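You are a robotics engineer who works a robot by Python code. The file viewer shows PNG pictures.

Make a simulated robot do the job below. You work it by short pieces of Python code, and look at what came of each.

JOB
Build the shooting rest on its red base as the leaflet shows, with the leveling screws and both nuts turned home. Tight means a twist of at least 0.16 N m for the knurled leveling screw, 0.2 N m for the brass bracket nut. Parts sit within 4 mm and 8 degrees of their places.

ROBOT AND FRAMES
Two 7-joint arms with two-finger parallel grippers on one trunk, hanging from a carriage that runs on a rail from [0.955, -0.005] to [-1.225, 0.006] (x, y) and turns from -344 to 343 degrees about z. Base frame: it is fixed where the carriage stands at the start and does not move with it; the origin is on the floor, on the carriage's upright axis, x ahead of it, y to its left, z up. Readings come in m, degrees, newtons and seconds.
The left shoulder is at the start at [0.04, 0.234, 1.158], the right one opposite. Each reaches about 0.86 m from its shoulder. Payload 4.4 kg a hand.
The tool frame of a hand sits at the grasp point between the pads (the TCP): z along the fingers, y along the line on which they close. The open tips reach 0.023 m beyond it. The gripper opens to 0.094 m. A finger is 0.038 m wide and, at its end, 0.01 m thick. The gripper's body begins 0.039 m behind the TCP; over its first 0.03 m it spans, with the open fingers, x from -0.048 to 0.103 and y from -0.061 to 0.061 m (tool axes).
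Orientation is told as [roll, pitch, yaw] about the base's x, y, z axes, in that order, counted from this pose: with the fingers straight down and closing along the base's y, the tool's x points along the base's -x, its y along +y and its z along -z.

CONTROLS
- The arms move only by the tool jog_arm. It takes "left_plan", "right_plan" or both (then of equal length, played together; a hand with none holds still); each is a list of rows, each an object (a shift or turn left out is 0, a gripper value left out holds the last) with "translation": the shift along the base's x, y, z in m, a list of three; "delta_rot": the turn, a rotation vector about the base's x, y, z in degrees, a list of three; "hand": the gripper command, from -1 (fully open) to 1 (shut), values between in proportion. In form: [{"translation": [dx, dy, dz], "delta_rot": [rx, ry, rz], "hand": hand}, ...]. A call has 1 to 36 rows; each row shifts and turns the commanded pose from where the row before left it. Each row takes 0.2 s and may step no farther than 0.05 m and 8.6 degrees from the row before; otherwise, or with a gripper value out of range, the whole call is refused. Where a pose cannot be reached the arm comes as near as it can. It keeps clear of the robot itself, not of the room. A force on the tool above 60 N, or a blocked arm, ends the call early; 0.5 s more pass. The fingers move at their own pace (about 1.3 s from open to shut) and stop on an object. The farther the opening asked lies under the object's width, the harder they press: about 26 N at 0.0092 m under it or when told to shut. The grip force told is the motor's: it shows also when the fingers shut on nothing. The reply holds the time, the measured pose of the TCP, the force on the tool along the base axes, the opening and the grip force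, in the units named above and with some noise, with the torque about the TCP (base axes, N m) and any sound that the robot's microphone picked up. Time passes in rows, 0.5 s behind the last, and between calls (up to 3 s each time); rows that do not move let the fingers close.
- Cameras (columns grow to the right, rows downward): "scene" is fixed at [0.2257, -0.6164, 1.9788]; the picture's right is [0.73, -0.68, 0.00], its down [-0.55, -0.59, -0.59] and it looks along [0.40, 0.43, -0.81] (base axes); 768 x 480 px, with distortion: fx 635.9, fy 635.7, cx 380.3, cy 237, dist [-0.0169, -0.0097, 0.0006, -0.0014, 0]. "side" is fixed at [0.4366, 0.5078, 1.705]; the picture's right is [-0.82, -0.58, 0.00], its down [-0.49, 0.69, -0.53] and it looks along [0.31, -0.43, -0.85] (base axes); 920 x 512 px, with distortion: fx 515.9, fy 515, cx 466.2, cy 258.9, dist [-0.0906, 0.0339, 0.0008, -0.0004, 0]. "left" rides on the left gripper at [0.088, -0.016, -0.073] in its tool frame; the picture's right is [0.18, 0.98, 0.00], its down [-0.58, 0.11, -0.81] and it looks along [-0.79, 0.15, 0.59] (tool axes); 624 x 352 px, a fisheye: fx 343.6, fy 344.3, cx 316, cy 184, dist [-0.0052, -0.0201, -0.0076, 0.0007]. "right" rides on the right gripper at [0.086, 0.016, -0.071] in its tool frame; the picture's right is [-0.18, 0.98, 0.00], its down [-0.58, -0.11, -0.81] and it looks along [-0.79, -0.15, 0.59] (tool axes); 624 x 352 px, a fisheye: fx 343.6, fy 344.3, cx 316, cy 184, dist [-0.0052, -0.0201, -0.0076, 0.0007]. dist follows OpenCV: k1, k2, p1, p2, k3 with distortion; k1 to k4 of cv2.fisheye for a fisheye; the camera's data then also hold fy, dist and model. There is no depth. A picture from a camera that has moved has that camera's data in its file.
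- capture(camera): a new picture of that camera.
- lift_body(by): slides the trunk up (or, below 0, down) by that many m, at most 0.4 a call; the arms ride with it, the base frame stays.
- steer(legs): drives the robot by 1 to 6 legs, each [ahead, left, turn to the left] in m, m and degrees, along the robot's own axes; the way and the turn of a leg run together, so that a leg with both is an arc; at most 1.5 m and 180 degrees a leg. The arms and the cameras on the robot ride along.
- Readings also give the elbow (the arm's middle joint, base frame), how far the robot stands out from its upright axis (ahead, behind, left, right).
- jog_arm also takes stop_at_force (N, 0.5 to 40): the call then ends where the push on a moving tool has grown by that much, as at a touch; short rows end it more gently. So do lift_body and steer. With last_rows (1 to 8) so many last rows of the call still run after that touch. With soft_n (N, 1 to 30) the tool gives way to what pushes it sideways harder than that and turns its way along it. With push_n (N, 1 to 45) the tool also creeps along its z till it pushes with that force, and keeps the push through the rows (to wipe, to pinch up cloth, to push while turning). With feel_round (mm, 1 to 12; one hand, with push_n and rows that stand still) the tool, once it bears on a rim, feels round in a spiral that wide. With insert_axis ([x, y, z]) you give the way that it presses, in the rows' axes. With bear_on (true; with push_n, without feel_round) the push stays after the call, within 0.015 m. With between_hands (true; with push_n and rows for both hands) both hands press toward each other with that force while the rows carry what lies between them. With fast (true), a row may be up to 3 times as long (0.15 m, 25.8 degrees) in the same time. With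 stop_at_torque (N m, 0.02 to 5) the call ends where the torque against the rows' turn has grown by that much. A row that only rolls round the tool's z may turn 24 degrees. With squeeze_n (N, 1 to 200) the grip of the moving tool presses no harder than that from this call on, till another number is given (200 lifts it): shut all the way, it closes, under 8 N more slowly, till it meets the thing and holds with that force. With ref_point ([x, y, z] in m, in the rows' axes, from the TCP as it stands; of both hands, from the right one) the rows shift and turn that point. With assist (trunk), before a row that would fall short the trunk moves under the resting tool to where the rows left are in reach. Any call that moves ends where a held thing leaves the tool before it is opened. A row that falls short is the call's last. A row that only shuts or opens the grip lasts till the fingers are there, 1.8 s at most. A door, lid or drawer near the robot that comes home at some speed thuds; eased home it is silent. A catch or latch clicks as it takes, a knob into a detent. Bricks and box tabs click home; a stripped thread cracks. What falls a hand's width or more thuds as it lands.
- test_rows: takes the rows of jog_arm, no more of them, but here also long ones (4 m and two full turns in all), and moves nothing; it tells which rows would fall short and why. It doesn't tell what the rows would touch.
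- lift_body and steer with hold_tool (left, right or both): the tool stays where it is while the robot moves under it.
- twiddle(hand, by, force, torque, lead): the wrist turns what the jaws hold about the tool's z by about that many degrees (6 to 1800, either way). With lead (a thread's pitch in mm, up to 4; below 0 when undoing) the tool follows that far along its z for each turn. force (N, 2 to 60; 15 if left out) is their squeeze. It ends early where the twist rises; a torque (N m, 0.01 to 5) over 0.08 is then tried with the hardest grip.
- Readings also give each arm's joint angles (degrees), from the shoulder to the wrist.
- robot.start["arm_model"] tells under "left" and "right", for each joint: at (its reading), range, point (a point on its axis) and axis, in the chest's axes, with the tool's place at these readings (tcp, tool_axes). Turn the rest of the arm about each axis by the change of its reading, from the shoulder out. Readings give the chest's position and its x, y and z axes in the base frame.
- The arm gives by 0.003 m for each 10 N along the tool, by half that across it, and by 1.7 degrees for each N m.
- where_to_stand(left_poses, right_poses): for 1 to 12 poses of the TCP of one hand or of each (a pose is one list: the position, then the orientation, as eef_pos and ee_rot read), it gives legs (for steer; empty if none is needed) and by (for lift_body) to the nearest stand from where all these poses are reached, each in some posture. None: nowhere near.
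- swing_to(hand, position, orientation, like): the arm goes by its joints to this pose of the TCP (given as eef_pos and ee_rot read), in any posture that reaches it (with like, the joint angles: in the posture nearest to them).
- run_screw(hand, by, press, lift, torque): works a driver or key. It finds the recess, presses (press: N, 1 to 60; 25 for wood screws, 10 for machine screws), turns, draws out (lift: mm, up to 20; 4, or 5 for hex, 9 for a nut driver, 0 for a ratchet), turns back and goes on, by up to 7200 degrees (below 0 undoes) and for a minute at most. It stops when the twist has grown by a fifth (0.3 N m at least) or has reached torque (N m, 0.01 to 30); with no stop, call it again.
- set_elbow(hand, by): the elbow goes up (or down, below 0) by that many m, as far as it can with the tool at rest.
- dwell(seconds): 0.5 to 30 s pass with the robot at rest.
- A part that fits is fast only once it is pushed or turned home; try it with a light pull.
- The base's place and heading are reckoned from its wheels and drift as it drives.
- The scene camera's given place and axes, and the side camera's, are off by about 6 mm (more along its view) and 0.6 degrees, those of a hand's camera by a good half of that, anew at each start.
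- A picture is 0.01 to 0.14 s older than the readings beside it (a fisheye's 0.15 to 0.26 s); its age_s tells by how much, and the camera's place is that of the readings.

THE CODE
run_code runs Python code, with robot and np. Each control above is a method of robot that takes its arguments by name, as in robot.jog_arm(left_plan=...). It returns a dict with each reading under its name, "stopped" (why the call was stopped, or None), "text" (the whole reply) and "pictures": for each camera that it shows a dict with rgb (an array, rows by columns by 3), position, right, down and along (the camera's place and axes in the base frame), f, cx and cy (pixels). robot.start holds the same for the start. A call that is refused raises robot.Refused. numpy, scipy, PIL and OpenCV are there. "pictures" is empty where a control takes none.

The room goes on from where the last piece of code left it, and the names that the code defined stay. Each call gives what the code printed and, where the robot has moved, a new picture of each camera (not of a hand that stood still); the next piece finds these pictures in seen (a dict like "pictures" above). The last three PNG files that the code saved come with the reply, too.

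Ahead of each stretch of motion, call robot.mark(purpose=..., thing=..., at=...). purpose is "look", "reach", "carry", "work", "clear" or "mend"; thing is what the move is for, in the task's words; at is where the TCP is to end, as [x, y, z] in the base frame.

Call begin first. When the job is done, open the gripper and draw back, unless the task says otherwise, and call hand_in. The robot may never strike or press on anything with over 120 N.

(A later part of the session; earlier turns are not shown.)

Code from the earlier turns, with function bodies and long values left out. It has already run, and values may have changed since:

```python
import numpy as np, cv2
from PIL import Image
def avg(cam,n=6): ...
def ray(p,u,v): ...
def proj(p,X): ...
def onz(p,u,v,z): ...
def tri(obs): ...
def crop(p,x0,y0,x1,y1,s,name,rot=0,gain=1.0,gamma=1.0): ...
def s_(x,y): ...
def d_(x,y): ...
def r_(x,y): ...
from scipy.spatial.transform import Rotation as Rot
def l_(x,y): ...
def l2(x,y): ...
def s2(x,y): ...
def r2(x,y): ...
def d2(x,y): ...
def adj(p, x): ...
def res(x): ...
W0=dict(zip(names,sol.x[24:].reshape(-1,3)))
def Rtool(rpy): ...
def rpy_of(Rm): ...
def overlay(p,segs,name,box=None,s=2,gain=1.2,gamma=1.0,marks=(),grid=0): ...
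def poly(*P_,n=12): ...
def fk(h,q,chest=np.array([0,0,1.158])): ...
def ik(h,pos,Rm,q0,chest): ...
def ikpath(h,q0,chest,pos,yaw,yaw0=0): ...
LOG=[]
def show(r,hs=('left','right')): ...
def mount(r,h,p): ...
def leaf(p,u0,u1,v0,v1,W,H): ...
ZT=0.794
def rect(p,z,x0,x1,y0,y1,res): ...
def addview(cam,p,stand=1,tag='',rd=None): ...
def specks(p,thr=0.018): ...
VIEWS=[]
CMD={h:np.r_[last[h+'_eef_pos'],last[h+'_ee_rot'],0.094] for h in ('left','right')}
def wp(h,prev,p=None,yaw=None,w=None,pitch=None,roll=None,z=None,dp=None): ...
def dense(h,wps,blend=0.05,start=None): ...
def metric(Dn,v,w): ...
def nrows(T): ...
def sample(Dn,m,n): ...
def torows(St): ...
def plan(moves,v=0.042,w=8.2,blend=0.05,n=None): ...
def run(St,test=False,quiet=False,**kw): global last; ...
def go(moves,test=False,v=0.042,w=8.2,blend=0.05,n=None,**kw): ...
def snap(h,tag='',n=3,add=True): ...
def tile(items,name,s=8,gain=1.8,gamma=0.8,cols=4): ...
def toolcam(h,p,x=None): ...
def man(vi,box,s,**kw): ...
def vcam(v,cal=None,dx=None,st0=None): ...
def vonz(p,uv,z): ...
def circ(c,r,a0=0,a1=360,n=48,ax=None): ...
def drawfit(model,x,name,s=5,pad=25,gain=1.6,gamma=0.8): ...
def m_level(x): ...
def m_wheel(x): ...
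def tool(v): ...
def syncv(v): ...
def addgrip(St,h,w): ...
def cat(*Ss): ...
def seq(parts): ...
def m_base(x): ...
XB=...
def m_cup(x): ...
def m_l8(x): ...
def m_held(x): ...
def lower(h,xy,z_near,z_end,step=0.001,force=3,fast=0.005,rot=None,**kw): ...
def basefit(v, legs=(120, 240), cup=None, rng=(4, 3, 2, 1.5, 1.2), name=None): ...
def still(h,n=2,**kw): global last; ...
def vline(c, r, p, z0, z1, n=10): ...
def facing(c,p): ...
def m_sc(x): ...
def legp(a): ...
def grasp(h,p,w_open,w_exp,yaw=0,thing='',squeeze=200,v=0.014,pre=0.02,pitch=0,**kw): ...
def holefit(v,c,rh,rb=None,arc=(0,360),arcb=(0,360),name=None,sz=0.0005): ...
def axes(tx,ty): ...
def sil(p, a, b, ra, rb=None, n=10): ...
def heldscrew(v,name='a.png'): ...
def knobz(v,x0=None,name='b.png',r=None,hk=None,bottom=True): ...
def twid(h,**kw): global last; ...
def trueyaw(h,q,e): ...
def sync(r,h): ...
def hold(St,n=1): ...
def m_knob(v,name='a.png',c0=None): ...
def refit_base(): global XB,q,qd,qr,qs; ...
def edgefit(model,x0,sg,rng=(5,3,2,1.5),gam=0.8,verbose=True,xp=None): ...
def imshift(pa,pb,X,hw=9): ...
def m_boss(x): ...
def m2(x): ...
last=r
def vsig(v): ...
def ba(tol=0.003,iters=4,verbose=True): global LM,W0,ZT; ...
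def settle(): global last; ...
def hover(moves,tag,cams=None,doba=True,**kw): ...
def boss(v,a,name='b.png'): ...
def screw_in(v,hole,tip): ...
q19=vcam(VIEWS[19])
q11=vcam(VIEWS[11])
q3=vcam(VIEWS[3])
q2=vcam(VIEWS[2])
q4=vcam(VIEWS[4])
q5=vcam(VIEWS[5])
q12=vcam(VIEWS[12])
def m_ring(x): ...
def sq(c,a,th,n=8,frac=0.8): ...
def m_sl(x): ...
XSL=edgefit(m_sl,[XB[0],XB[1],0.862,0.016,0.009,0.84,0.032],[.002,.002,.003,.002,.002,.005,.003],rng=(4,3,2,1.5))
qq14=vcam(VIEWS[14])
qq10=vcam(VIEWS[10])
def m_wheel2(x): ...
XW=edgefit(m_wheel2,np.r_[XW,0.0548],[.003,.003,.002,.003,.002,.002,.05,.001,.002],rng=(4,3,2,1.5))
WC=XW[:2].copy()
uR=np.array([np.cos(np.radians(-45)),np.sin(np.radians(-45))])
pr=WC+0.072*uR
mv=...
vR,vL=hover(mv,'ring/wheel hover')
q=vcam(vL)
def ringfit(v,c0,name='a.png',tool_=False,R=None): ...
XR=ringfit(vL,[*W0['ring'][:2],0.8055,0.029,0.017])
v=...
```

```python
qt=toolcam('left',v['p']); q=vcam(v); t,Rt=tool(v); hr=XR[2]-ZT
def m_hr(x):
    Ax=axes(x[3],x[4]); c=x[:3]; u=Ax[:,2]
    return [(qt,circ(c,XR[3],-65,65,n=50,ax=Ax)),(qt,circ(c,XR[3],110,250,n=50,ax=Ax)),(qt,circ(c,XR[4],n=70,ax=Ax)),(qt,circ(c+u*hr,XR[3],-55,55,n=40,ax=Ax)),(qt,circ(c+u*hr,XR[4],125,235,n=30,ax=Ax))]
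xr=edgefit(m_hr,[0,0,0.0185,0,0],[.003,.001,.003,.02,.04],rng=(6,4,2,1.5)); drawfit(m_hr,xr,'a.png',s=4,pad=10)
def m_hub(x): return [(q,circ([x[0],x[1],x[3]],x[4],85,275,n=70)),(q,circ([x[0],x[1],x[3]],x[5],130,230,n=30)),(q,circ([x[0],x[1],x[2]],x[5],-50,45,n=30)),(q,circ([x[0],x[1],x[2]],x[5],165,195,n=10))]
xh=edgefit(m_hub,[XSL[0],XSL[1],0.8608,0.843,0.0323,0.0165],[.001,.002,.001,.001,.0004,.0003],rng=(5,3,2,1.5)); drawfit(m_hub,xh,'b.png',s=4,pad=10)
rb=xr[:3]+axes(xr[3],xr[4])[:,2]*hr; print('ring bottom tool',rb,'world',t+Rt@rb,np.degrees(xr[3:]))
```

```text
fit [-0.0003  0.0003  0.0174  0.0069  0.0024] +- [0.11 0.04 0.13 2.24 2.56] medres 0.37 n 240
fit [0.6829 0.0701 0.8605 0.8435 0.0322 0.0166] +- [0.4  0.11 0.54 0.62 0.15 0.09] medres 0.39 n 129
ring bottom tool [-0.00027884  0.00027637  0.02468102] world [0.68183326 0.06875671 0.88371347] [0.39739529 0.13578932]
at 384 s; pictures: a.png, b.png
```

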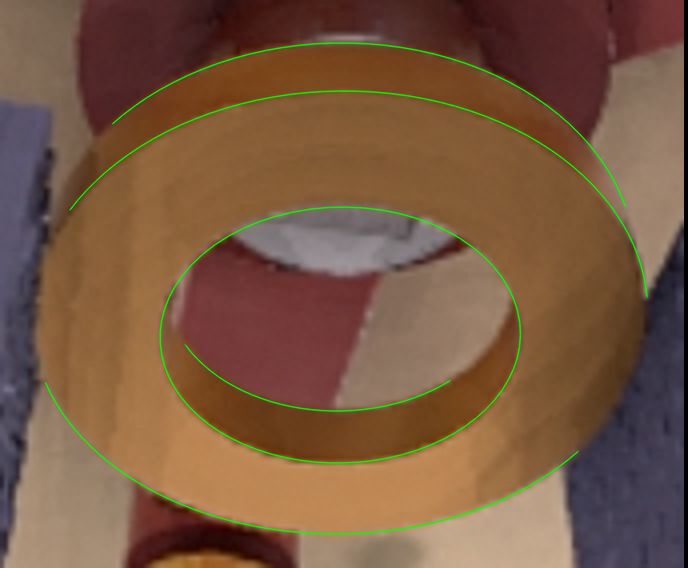

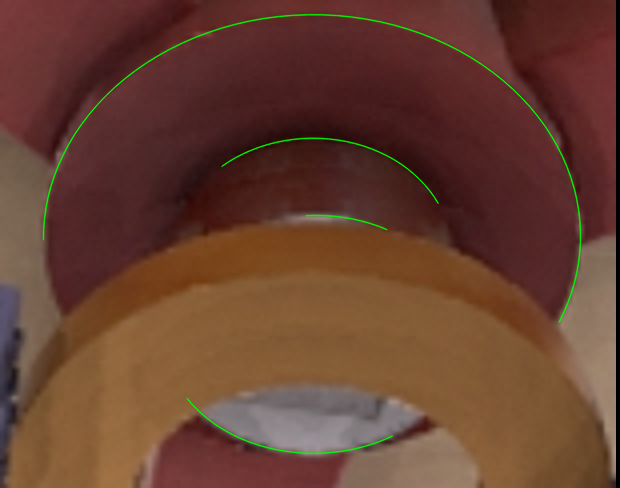

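```python
Rn=Rtool([0,0,0]); goal=np.array([xh[0],xh[1],xh[2]])-Rn@rb; print(goal)
r=lower('left',goal[:2],goal[2]+0.002,goal[2]-0.021,step=0.0013,force=5,fast=0.005,rot=[0,0,0])
print('depth',goal[2]-r['left_eef_pos'][2])
v=snap('left','ring on',add=False); crop(v['p'],200,0,460,220,4,'a.png',gain=1.4,gamma=0.8)
```

```text
[0.68260018 0.06984592 0.88515871]
t 386.0 stopped: stopped in row 8 (left hand): the force on the tool changed by as much as was asked; the commanded pose now lies on the row's line, as far along as the tool got
  left [0.6841, 0.0695, 0.8871] [-0.1, 0.2, 0.0] F [0.1, -0.7, 0.5] M [-0.01, 0.02, -0.01] w 0.0569 gf 25.7 q [78.1, 30.6, -95.3, 120.0, -104.5, 85.3, -89.0]
   left joints allow a turn about the tool's z of: [80.0, -270.0] | stopped in row 8 (left hand): the force on the tool changed by as much as was asked; the commanded pose now lies on the row's line, as far along as the tool got
   err left [ 1.5 -0.3 22.9]
   synced left
depth -0.0019412930521705007
at 386 s; pictures: scene, left, side, a.png
```

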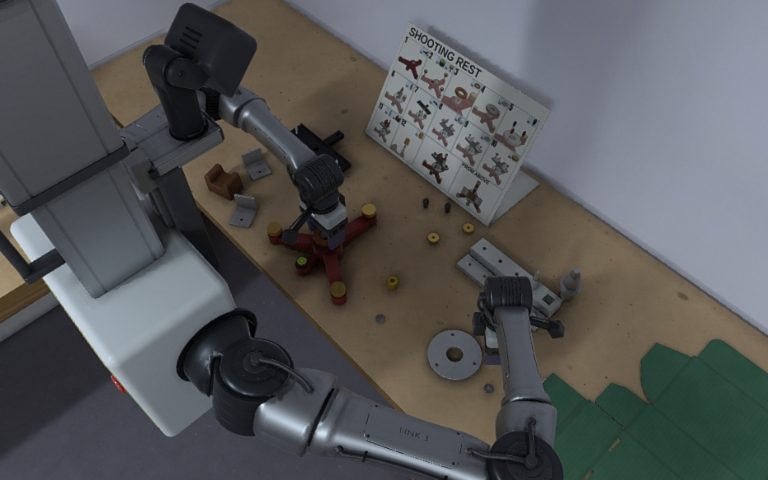

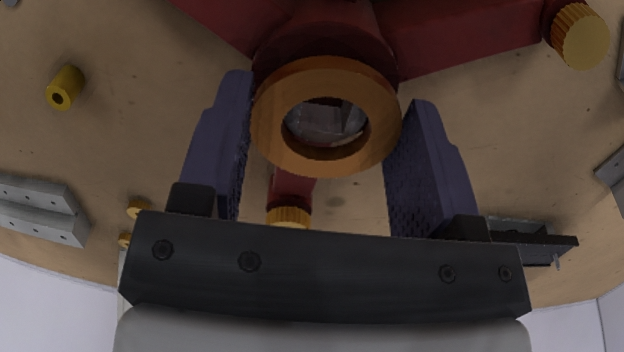

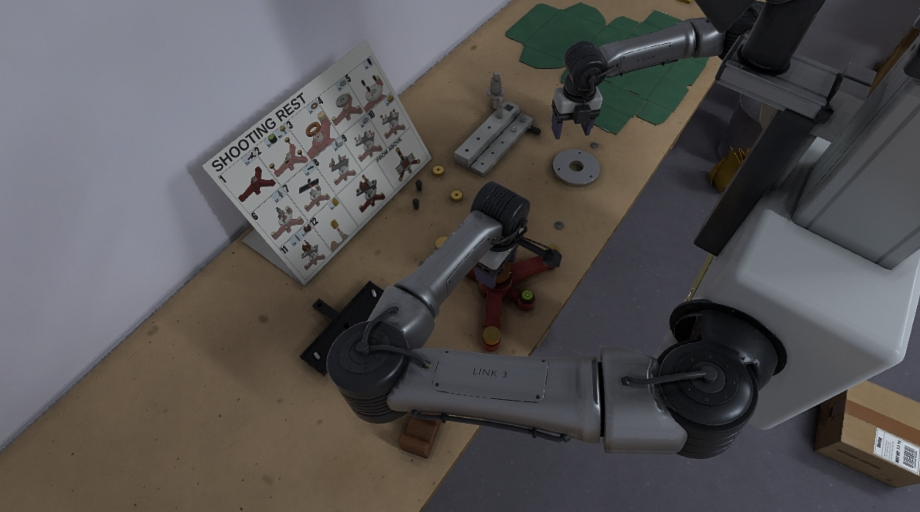

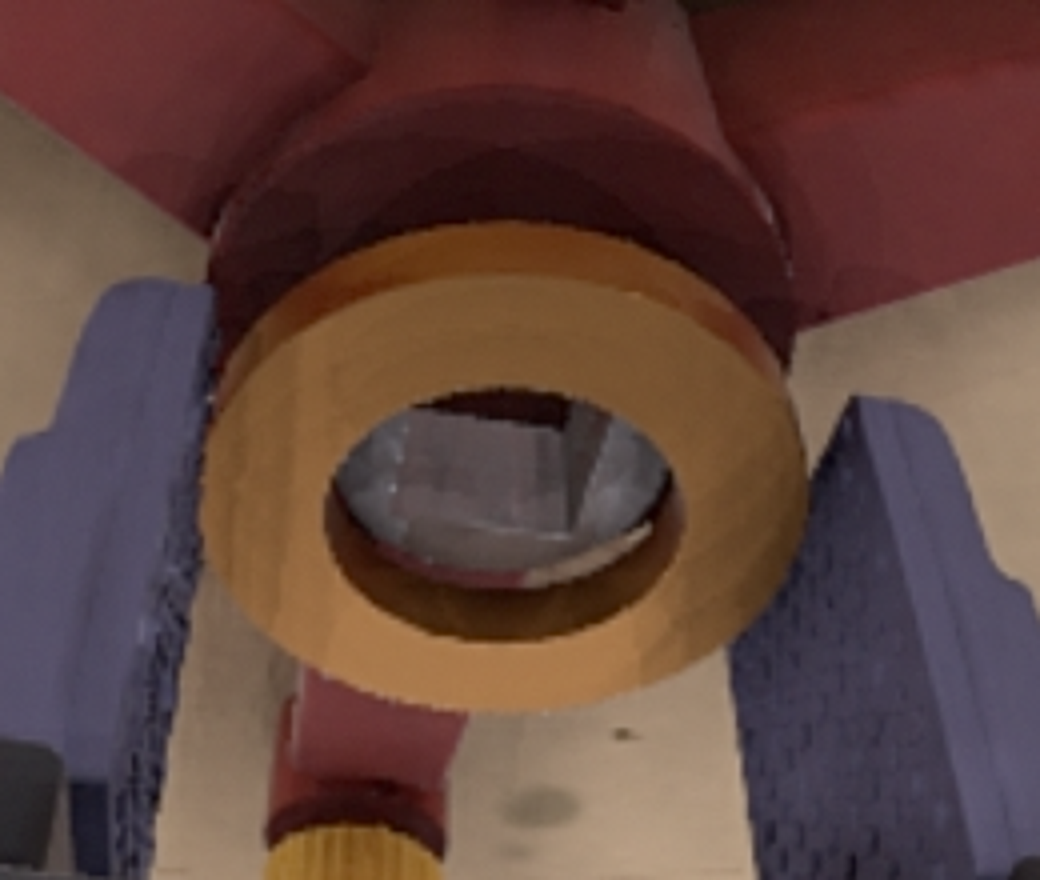

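```python
settle(); v=snap('left','ring on',add=False); qt=toolcam('left',v['p']); q=vcam(v); t,Rt=tool(v)
xr=edgefit(m_hr,xr,[.001,.001,.001,.02,.04],rng=(3,2,1.5))
def m_hub2(x): return [(q,circ([x[0],x[1],x[2]-0.017],0.0322,110,250,n=70)),(q,circ([x[0],x[1],x[2]],0.0165,-40,70,n=40))]
xh2=edgefit(m_hub2,[0.6829,0.0701,0.8605],[.002,.002,.002],rng=(5,3,2,1.5)); drawfit(m_hub2,xh2,'b.png',s=4,pad=10)
rb=xr[:3]+axes(xr[3],xr[4])[:,2]*hr; print('ring',t+Rt@rb,'off',((t+Rt@rb-xh2)*1e3).round(2),np.degrees(xr[3:])); print(last['left_eef_pos'],t)
```

```text
fit [-0.0001  0.0002  0.0171  0.0058  0.0161] +- [0.1  0.04 0.12 2.11 2.1 ] medres 0.27 n 238
fit [0.6805 0.0686 0.8658] +- [0.12 0.1  0.16] medres 0.32 n 97
ring [0.68269137 0.06932299 0.86360723] off [ 2.24  0.69 -2.2 ] [0.33481376 0.92515083]
[0.6841, 0.0695, 0.8871] [0.68277133 0.06914994 0.88795708]
at 386 s; pictures: scene, side, b.png
```

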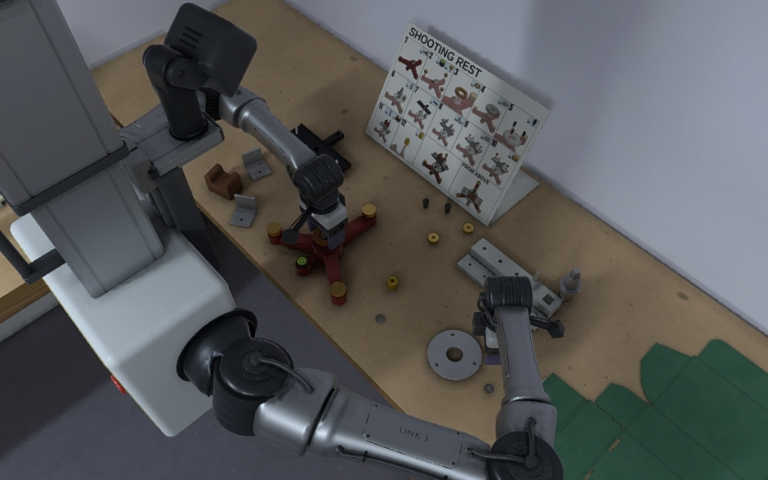

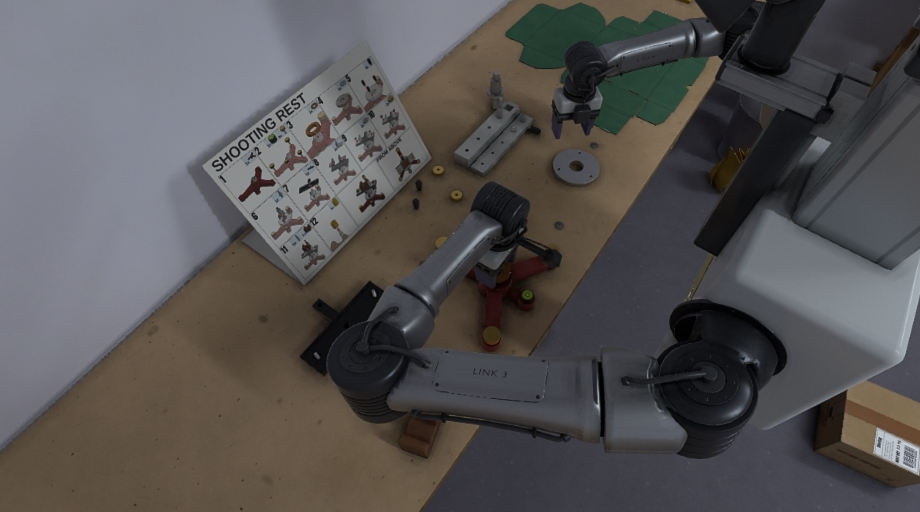

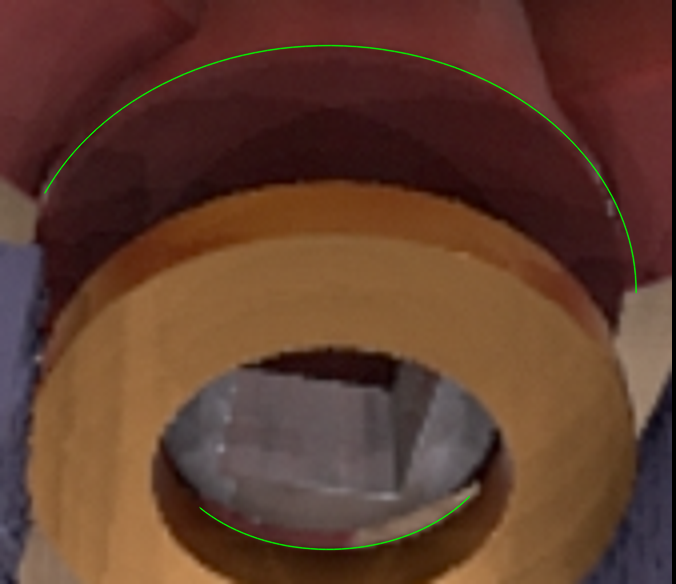

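```python
v['f']=specks(vcam(v)); VIEWS.append(v); ba(0.003,iters=2,verbose=False); ba(0.002,iters=3,verbose=2)
qt=toolcam('left',v['p']); q=vcam(v); t,Rt=tool(v)
xr=edgefit(m_hr,xr,[.001,.001,.001,.02,.04],rng=(2,1.5)); rb=xr[:3]+axes(xr[3],xr[4])[:,2]*hr
q23=vcam(VIEWS[23])
def m_hub3(x): return [(q,circ([x[0],x[1],x[3]],x[4],110,250,n=70)),(q,circ([x[0],x[1],x[2]],x[5],-40,70,n=40)),(q23,circ([x[0],x[1],x[3]],x[4],85,275,n=70)),(q23,circ([x[0],x[1],x[2]],x[5],-50,45,n=30)),(q23,circ([x[0],x[1],x[2]],x[5],172,200,n=10))]
xh2=edgefit(m_hub3,xh,[.001,.001,.001,.001,.0004,.0003],rng=(1.5,1.2)); drawfit(m_hub3,xh2,'b.png',s=4,pad=10)
print('tool',t,'ring',t+Rt@rb,'off',((t+Rt@rb-xh2[:3])*1e3).round(2),np.degrees(xr[3:]))
```

```text
left [-2.97  0.22 -4.21  0.1  -0.14 -0.45] +- [0.18 0.21 0.31]; right [  0.84  -2.59 -10.27   0.02  -0.32  -0.06] +- [0.13 0.16 0.27]; zt 0.7992 +-0.0003 fa 0.0185 fy 0.0009
23 left ring over sleeve 30 med 0.17 [-0.1  -0.28  1.09  0.03  0.   -0.05]
24 left ring on 23 med 0.15 [ 0.79  0.06  0.51  0.01  0.06 -0.03]
fit [-0.0002  0.0003  0.0172  0.0061  0.0164] +- [0.1  0.04 0.12 2.12 2.1 ] medres 0.26 n 238
fit [0.6824 0.0699 0.8611 0.8441 0.032  0.0167] +- [0.32 0.08 0.42 0.48 0.12 0.09] medres 0.31 n 207
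tool [0.68303213 0.07013089 0.88768788] ring [0.68302514 0.07036452 0.8632488 ] off [0.63 0.43 2.19] [0.34706864 0.94000136]
at 386 s; pictures: b.png
```

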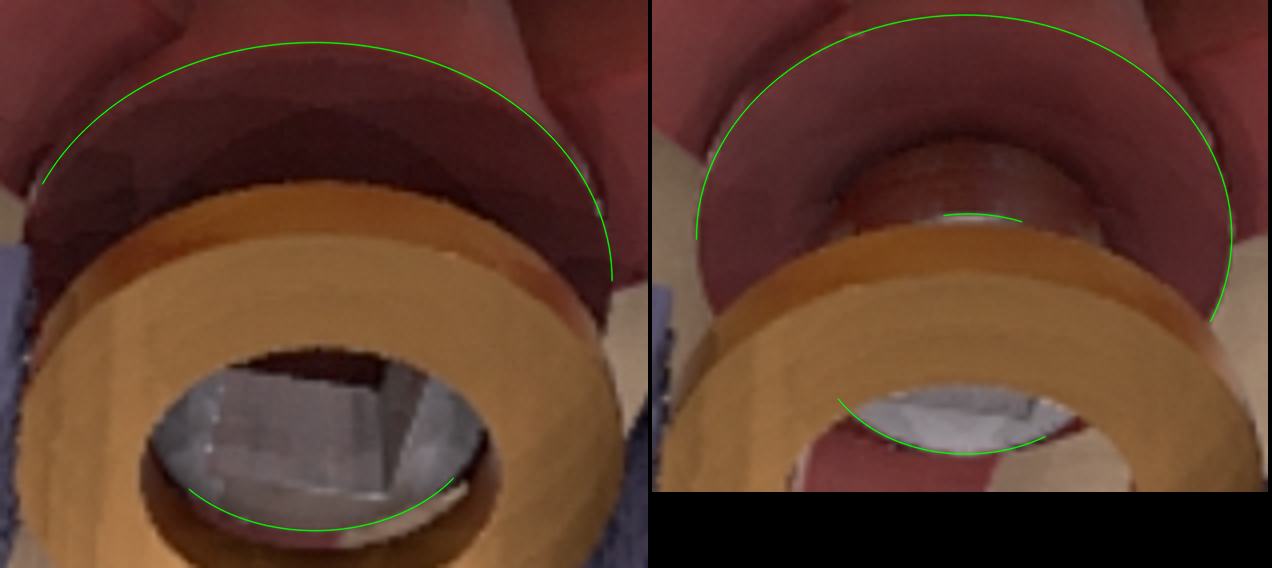

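```python
def rows(h,lst,**kw):
    global last
    pl=[dict(translation=[float(c) for c in d]) if not isinstance(d,dict) else d for d in lst]
    r=robot.jog_arm(**{h+'_plan':pl},**kw); LOG.append(r); last=r; show(r,[h]); sync(r,h); return r
r=rows('left',[[-0.0004,-0.00015,0]]*4+[[0,0,0]]*2,push_n=3,soft_n=2)
v=snap('left','ring on',add=False); crop(v['p'],200,0,460,220,4,'a.png',gain=1.4,gamma=0.8)
```

```text
t 388.2 stopped: None
  left [0.6819, 0.0699, 0.8878] [-0.1, 0.2, 0.0] F [0.5, -0.1, -0.8] M [-0.03, -0.02, -0.01] w 0.0569 gf 25.8 q [78.0, 30.6, -95.4, 120.4, -104.7, 85.4, -88.7]
   left joints allow a turn about the tool's z of: [80.0, -270.0]
at 388 s; pictures: scene, side, a.png
```

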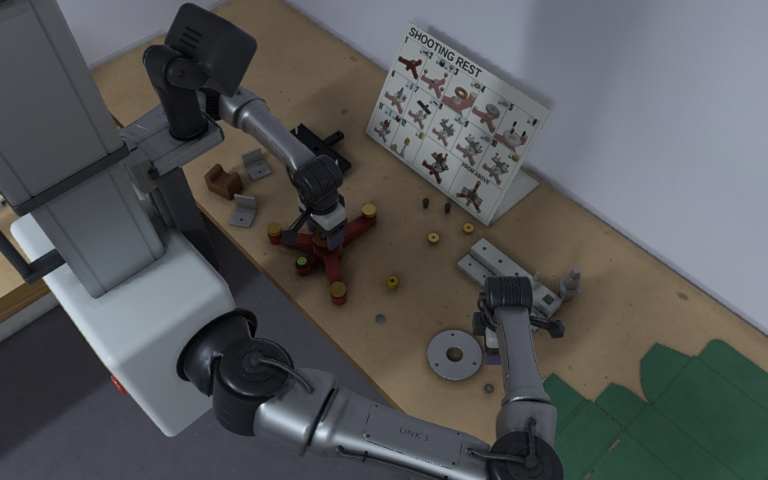

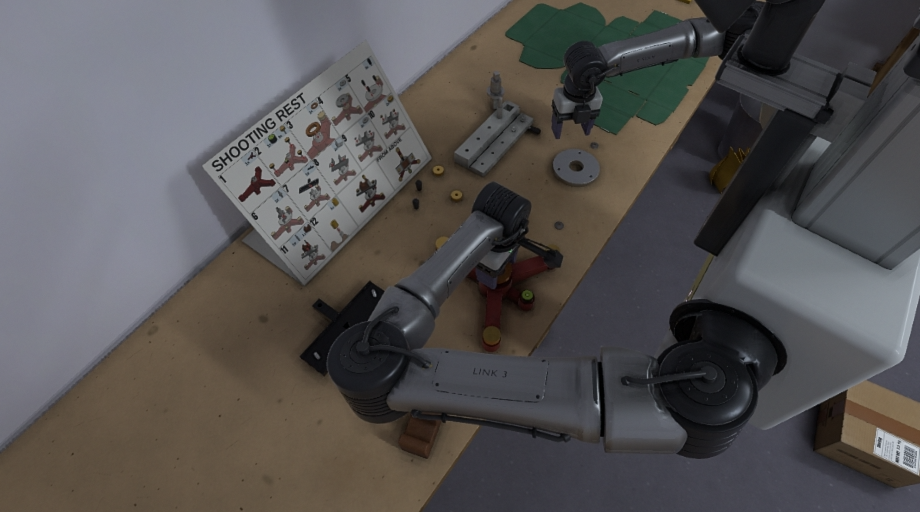

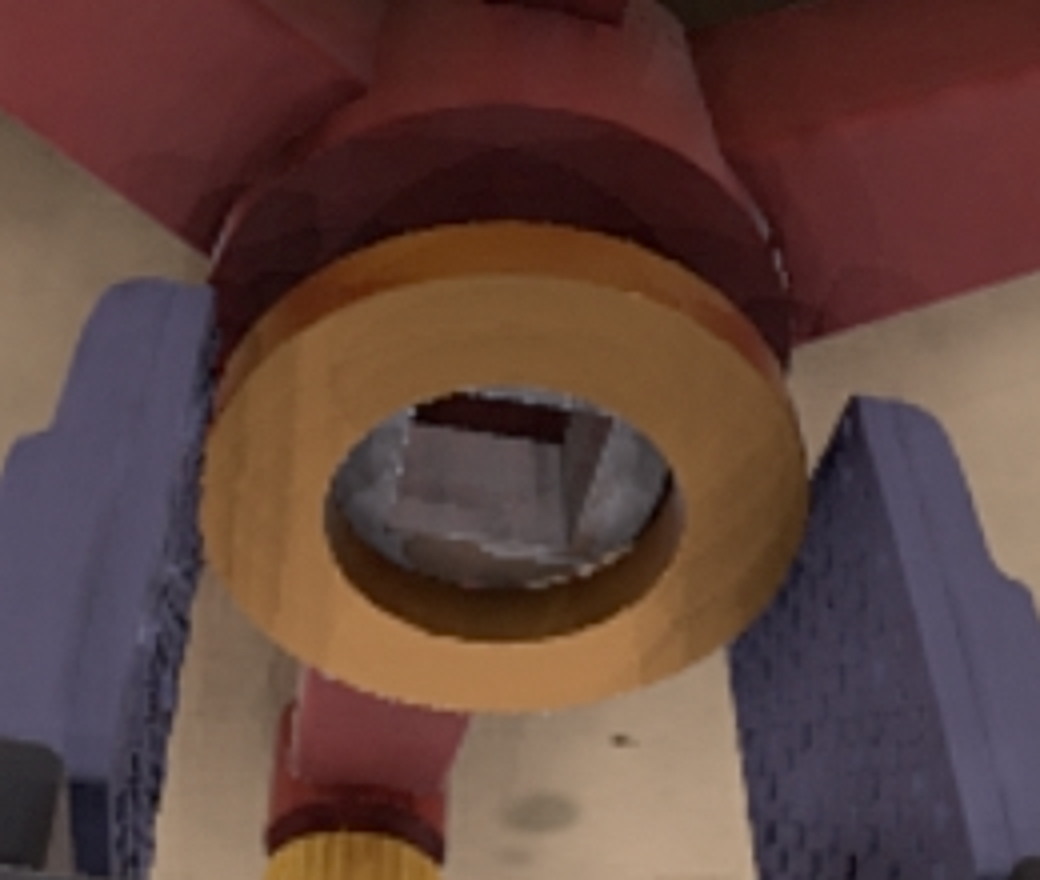

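```python
settle(); v=snap('left','ring on 2'); ba(0.003,iters=2,verbose=False); ba(0.002,iters=3,verbose=2); show(last,['left'])
qt=toolcam('left',v['p']); q=vcam(v); t,Rt=tool(v)
xr=edgefit(m_hr,xr,[.001,.001,.001,.02,.04],rng=(2,1.5)); rb=xr[:3]+axes(xr[3],xr[4])[:,2]*hr
print('tool',t,'ring',t+Rt@rb,'off',((t+Rt@rb-xh2[:3])*1e3).round(2),np.degrees(xr[3:]))
im1=overlay(q,[circ(xh2[:3],0.0166)]+sq(xh2[:3],0.0093,0,frac=1),None,box=(270,85,380,170),s=7,gain=2,gamma=0.7)
im2=overlay(q,[],None,box=(270,85,380,170),s=7,gain=2,gamma=0.7)
Image.fromarray(np.hstack([im1,im2])).save('a.png')
```

```text
left [-2.98  0.2  -4.13  0.1  -0.13 -0.45] +- [0.17 0.2  0.3 ]; right [  0.83  -2.6  -10.24   0.02  -0.32  -0.06] +- [0.13 0.16 0.27]; zt 0.7992 +-0.0003 fa 0.0185 fy 0.0009
24 left ring on 24 med 0.15 [ 0.76  0.05  0.42  0.01  0.06 -0.04]
25 left ring on 2 29 med 0.12 [ 0.14  0.09  0.39 -0.02  0.02  0.03]
t 388.7 stopped: None
  left [0.6819, 0.07, 0.8876] [-0.1, 0.2, 0.0] F [1.0, -0.5, -1.7] M [-0.01, 0.0, 0.04] w 0.0569 gf 26.0 q [78.0, 30.6, -95.4, 120.3, -104.7, 85.3, -88.7]
fit [-0.0003  0.0004  0.0174  0.0082  0.0128] +- [0.1  0.04 0.13 2.09 2.26] medres 0.26 n 237
tool [0.68100731 0.06977319 0.88695399] ring [0.68118423 0.07006472 0.8623464 ] off [-1.22  0.13  1.29] [0.47009443 0.73575523]
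at 389 s; pictures: scene, side, a.png
```

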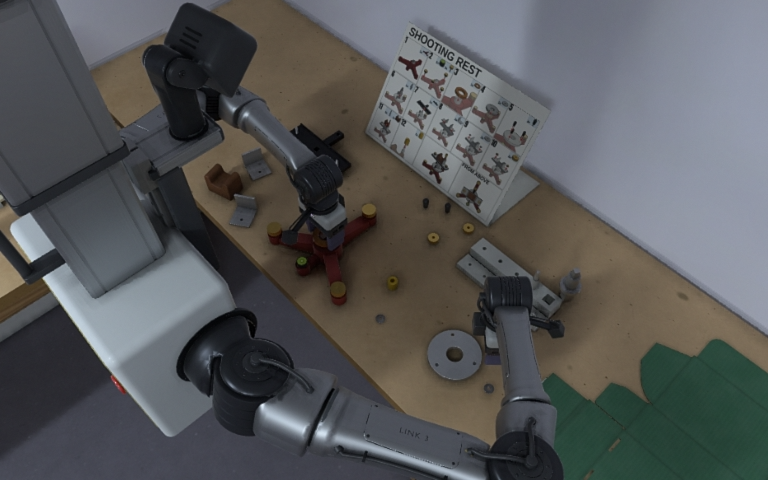

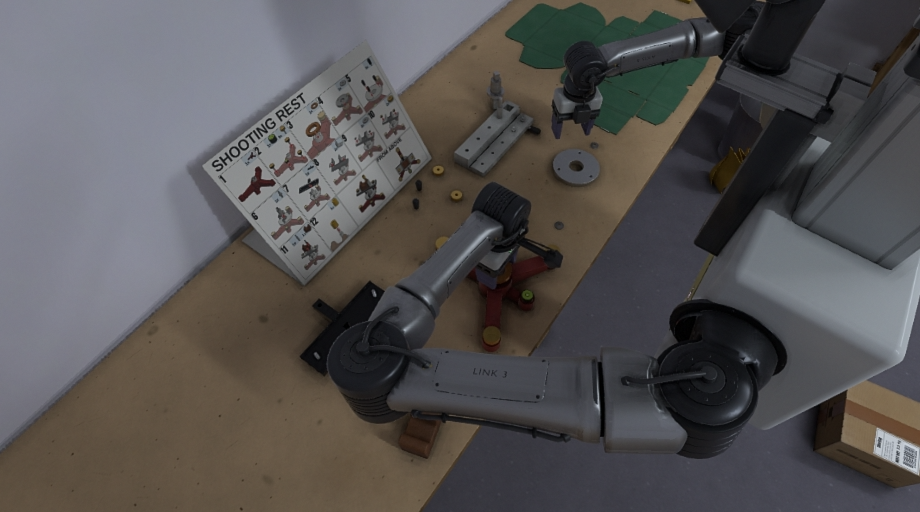

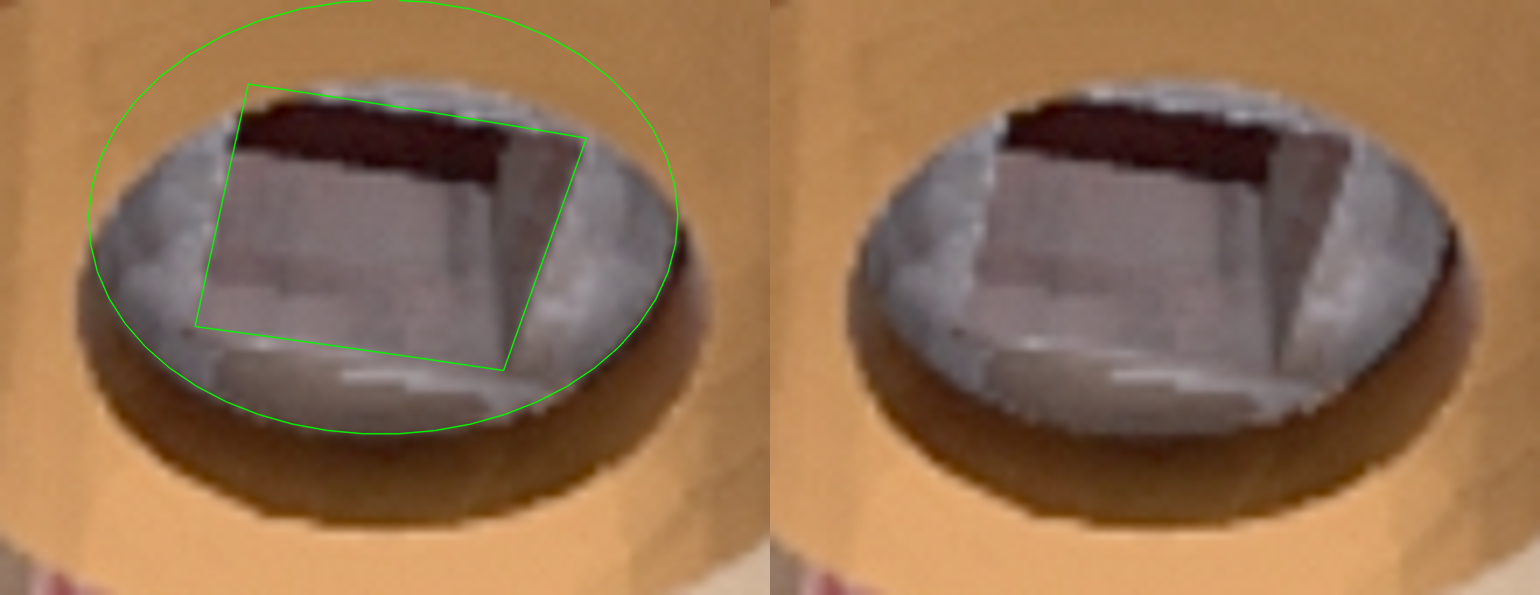

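```python
r=rows('left',[[0.0006,-0.0003,0.0002],[0.0004,-0.0002,0]]+[[0,0,-0.001]]*4+[[0,0,-0.0015]]*12,stop_at_force=5)
v=snap('left','ring on',add=False); crop(v['p'],200,0,460,220,4,'a.png',gain=1.4,gamma=0.8)
```

```text
t 391.9 stopped: stopped in row 13 (left hand): the force on the tool changed by as much as was asked; the commanded pose now lies on the row's line, as far along as the tool got
  left [0.683, 0.068, 0.8744] [0.0, 0.3, 0.0] F [-1.6, 2.2, -1.2] M [-0.01, 0.06, 0.02] w 0.0569 gf 25.2 q [76.9, 30.2, -96.2, 119.3, -106.0, 84.6, -89.0]
   left joints allow a turn about the tool's z of: [80.0, -270.0] | stopped in row 13 (left hand): the force on the tool changed by as much as was asked; the commanded pose now lies on the row's line, as far along as the tool got
at 392 s; pictures: scene, left, side, a.png
```

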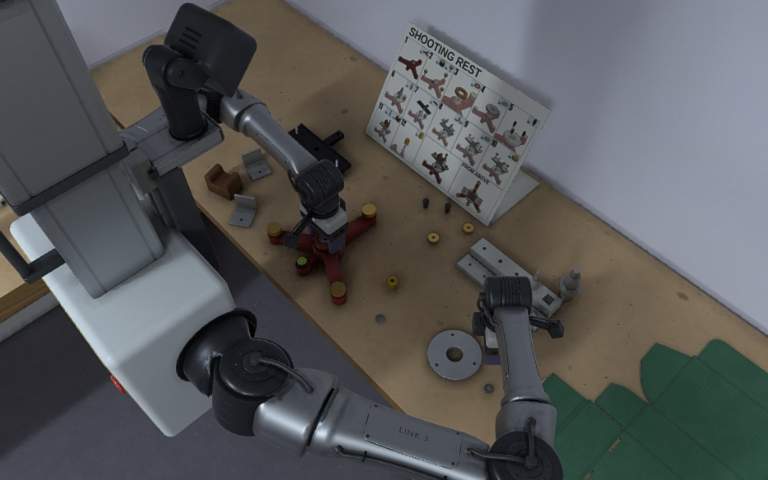

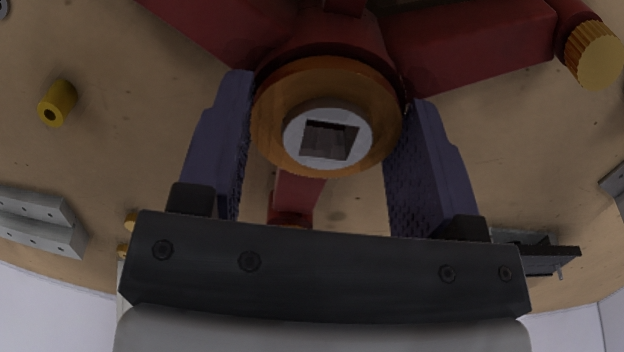

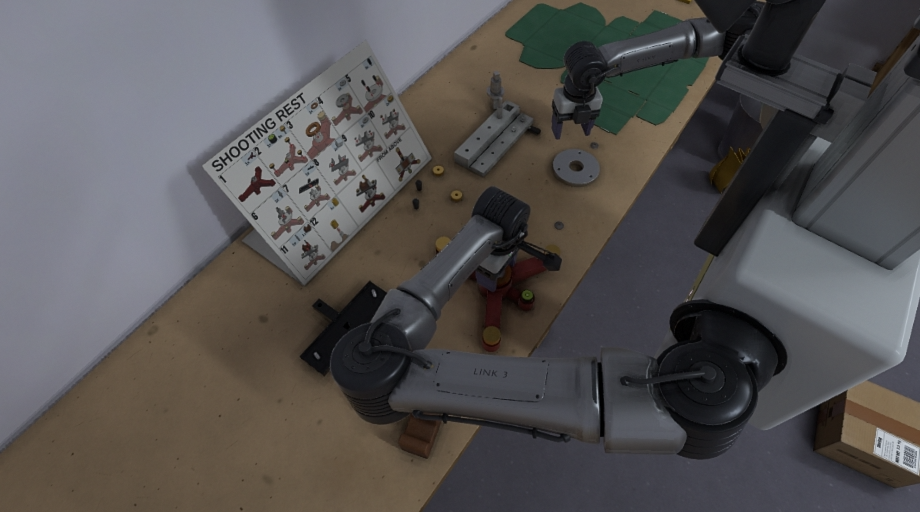

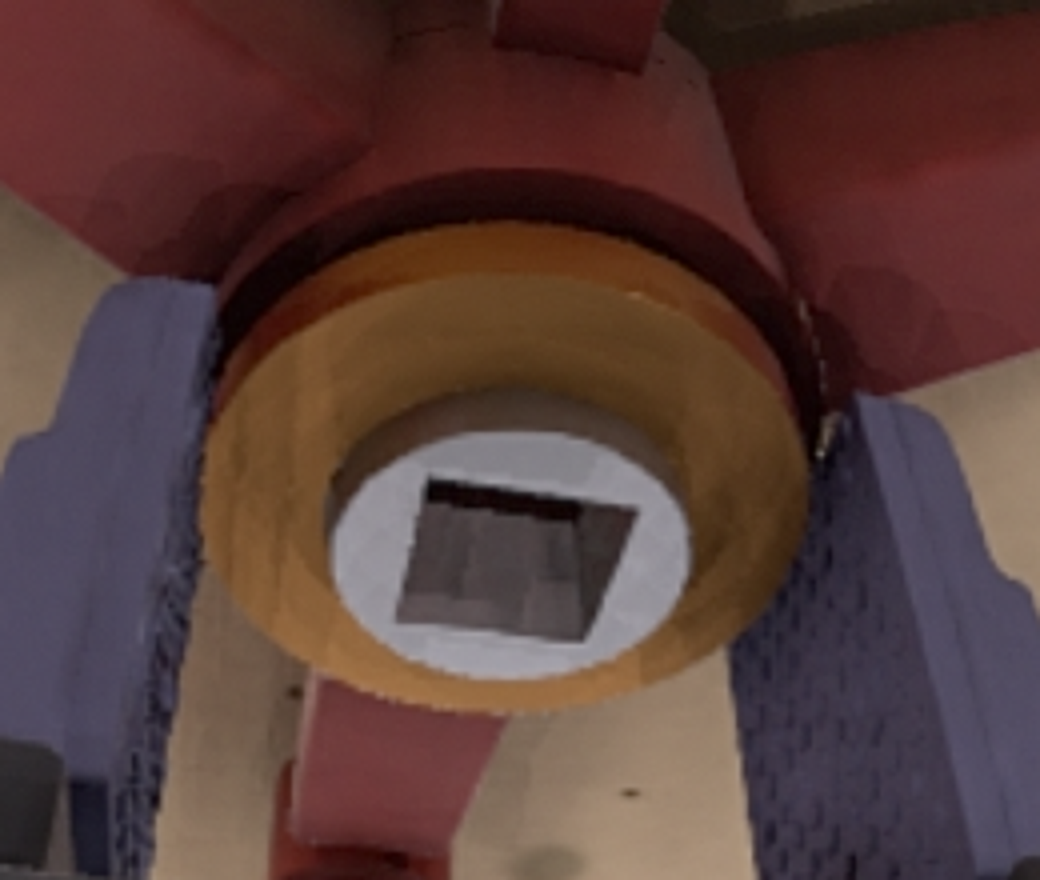

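```python
r=rows('left',[[-0.0003,0.0004,-0.001]]+[[0,0,-0.001]]*8,stop_at_force=6)
uL=-uR; pl=WC+0.072*uL
mvL={'left':[dict(z=0.92,roll=0,pitch=0),dict(p=[pl[0],pl[1]+0.02,0.925],yaw=-45,w=0.06),dict(p=[pl[0],pl[1],0.875])]}
go(mvL,test=True)
chest=np.array(last['chest position'])
q,e=ikpath('left',last['left_joint angles'],chest,[pl[0],pl[1],0.824],-45); print(q.round(0),e,fk('left',q,chest)[2].round(3))
```

```text
t 394.1 stopped: stopped in row 9 (left hand): the force on the tool changed by as much as was asked; the commanded pose now lies on the row's line, as far along as the tool got
  left [0.684, 0.0687, 0.8711] [-0.1, 0.2, 0.0] F [-0.4, 0.2, 0.5] M [0.03, -0.03, -0.02] w 0.0569 gf 26.2 q [76.5, 30.3, -96.4, 119.2, -106.6, 84.3, -89.1]
   left joints allow a turn about the tool's z of: [80.0, -270.0] | stopped in row 9 (left hand): the force on the tool changed by as much as was asked; the commanded pose now lies on the row's line, as far along as the tool got
11 rows every row is in reach
[  72.  -20. -101.   72. -105.   81. -130.] 8.577447518381234e-05 [[ 0.327  0.159  1.156]
 [ 0.327  0.232  1.156]
 [ 0.427  0.194  1.124]
 [ 0.649  0.075  1.044]
 [ 0.67  -0.029  1.02 ]
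 [ 0.65  -0.247  0.986]
 [ 0.65  -0.247  0.931]]
at 394 s; pictures: scene, left, side
```

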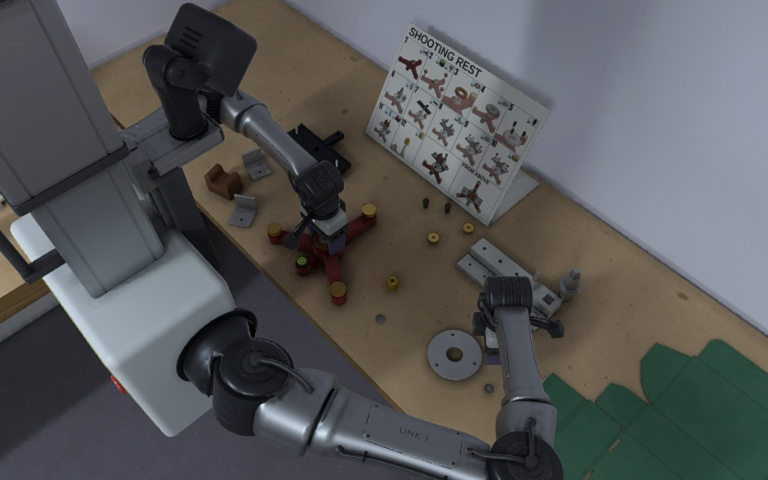

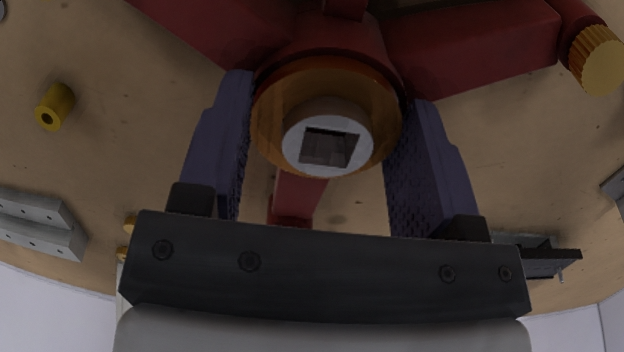

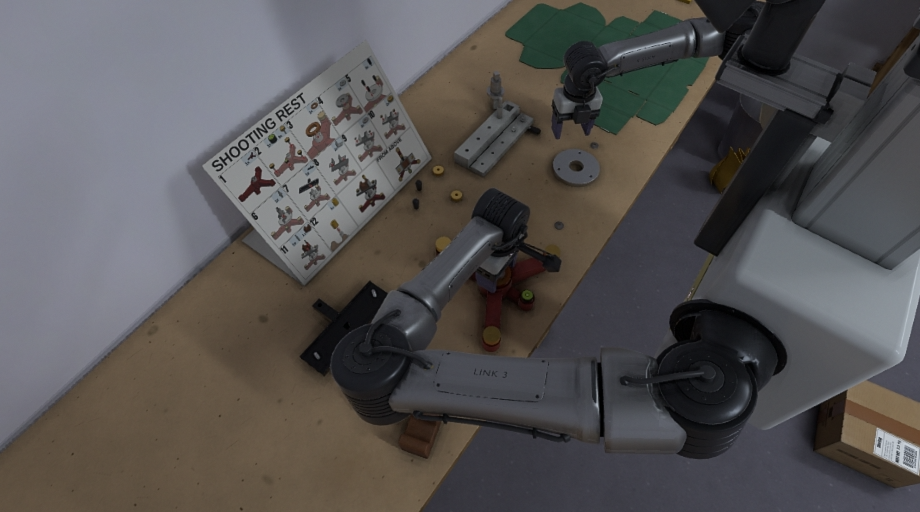

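```python
def dirv(a): return np.array([np.cos(np.radians(a)),np.sin(np.radians(a))])
RT=0.0635; SC=np.array([0.6825,0.0700])
def both(c,z,phi,rt=RT): 
    return dict(p=[*(c+rt*dirv(phi)),z],yaw=phi-180,roll=0,pitch=0),dict(p=[*(c-rt*dirv(phi)),z],yaw=phi-360,roll=0,pitch=0)
def longtest(wl,wr):
    St={}
    for h,w_ in (('left',wl),('right',wr)):
        s=[CMD[h].copy()]
        for k in w_: s.append(wp(h,s[-1],**k))
        St[h]=torows(np.array(s))
    print(robot.test_rows(left_plan=St['left'],right_plan=St['right'])['text'])
ws=[both(WC,0.875,135,0.072),both(WC,0.824,135,0.070),both(WC,0.824,135,0.061),both(WC,0.91,135,0.061),both((WC+SC)/2,0.91,141,0.061),both(SC,0.91,146.4,0.061),both(SC,0.876,146.4,0.061)]
longtest([dict(z=0.92)]+[w_[0] for w_ in ws],[dict()]+[w_[1] for w_ in ws])
```

```text
every row is in reach
at 394 s; pictures: scene, side
```

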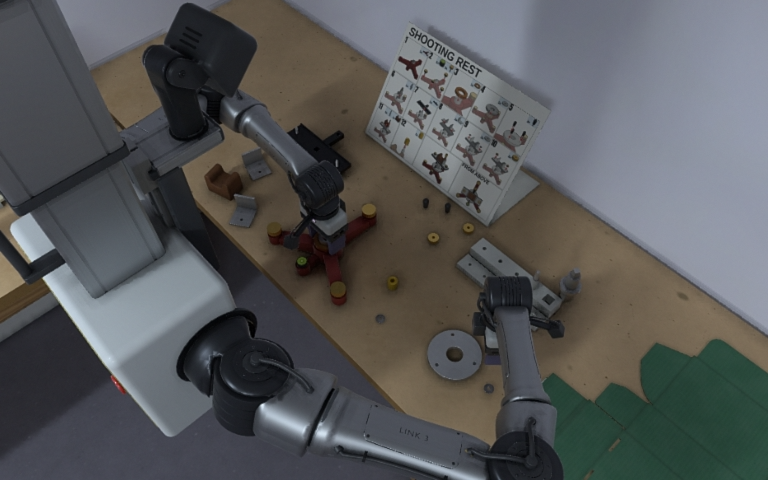

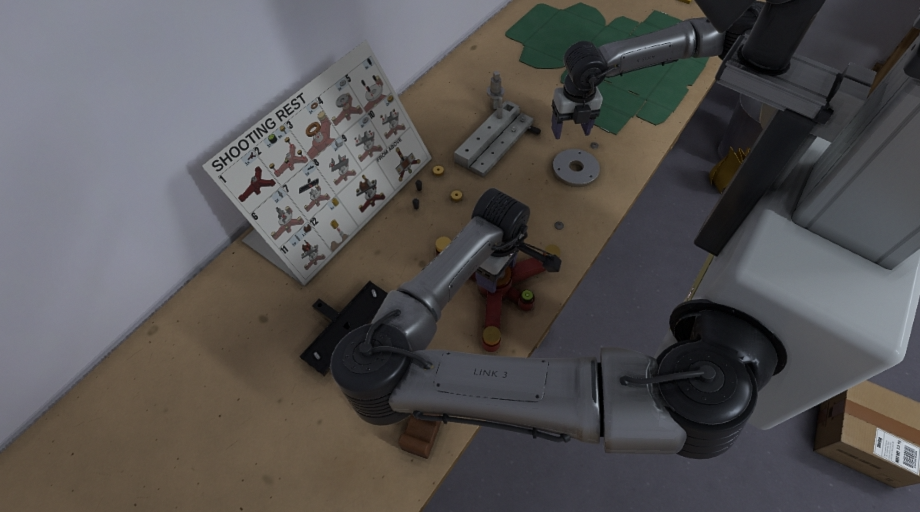

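```python
robot.mark(purpose='clear',thing='bronze ring',at=[0.683,0.069,0.905])
r=run(seq([('grip','left',0.072),({'left':[dict(z=0.905,roll=0,pitch=0)]},dict(v=0.03))]),quiet=True)
a,b=both(WC,0.85,135,0.071)
mv={'left':[dict(p=[0.675,0.0,0.925],yaw=-10,w=0.06),dict(p=[a['p'][0]-0.003,a['p'][1]+0.006,0.915],yaw=-45),a],
    'right':[dict(p=CMD['right'][:3]+[0,0,-0.001]),dict(p=CMD['right'][:3]+[0,0,-0.002]),b]}
robot.mark(purpose='reach',thing='handwheel',at=[float(c) for c in a['p'][:2]]+[0.824])
vL,vR=hover(mv,'wheel both',blend=0.04,v=0.038); print(last['left_elbow'],last['right_elbow'])
def m_w(x,qs_):
    c=np.array(x[:3]); o=[]
    for qq in qs_:
        f_=facing(c,qq)
        o+=[(qq,circ(c,XW[3],f_-20,f_+20,n=30)),(qq,circ(c,XW[3],f_+150,f_+210,n=30)),(qq,circ(c,XW[4]))]
    return o
qq=[vcam(vL),vcam(vR)]
xw=edgefit(lambda x:m_w(x,qq),XW[:3],[.002,.002,.001]); drawfit(lambda x:m_w(x,qq),xw,'a.png',s=4,pad=30)
```

```text
t 398.5 stopped: None
  left [0.6482, -0.2476, 0.8498] [0.3, -0.1, -44.7] F [-0.4, 0.1, -0.3] M [0.02, 0.0, -0.02] w 0.0598 gf 0.1 q [75.5, -19.9, -100.1, 74.4, -102.1, 81.8, -127.9]
  right [0.7511, -0.3487, 0.8516] [0.0, -0.2, 135.0] F [-0.9, 0.4, -0.2] M [-0.01, 0.0, 0.0] w 0.0605 gf 0.0 q [70.0, 62.8, -88.0, 107.9, -103.6, 77.8, 91.0]
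   left joints allow a turn about the tool's z of: [40.0, -290.0] | right joints allow a turn about the tool's z of: [80.0, -260.0]
   err left [-2.2  0.1 -0.2]
   err right [ 0.3 -0.6  1.6]
left [-2.99  0.24 -3.97  0.12 -0.14 -0.44] +- [0.16 0.2  0.28]; right [  0.85  -2.61 -10.12   0.02  -0.33  -0.06] +- [0.13 0.16 0.26]; zt 0.7991 +-0.0003 fa 0.0184 fy 0.0008
26 left wheel both 12 med 0.13 [-0.56  0.6   0.34  0.01 -0.04 -0.02]
27 right wheel both 7 med 0.11 [ 0.1   0.3   0.08  0.   -0.02  0.03]
tool left [ 0.6483 -0.2471  0.85  ] [  0.32  -0.22 -44.66] vs cmd [-2.1  0.6 -0. ] vs read [ 0.2  0.2 -0.1]
tool right [ 0.7508 -0.3481  0.8508] [  -0.1    -0.27 -225.02] vs cmd [-0.  -0.   0.8] vs read [-0.4  0.4 -0.9]
[0.6561, 0.0742, 1.0652] [0.5071, -0.5563, 1.0887]
fit [ 0.7    -0.2979  0.8108] +- [0.04 0.04 0.03] medres 0.25 n 189
at 399 s; pictures: scene, right, left, side, a.png
```

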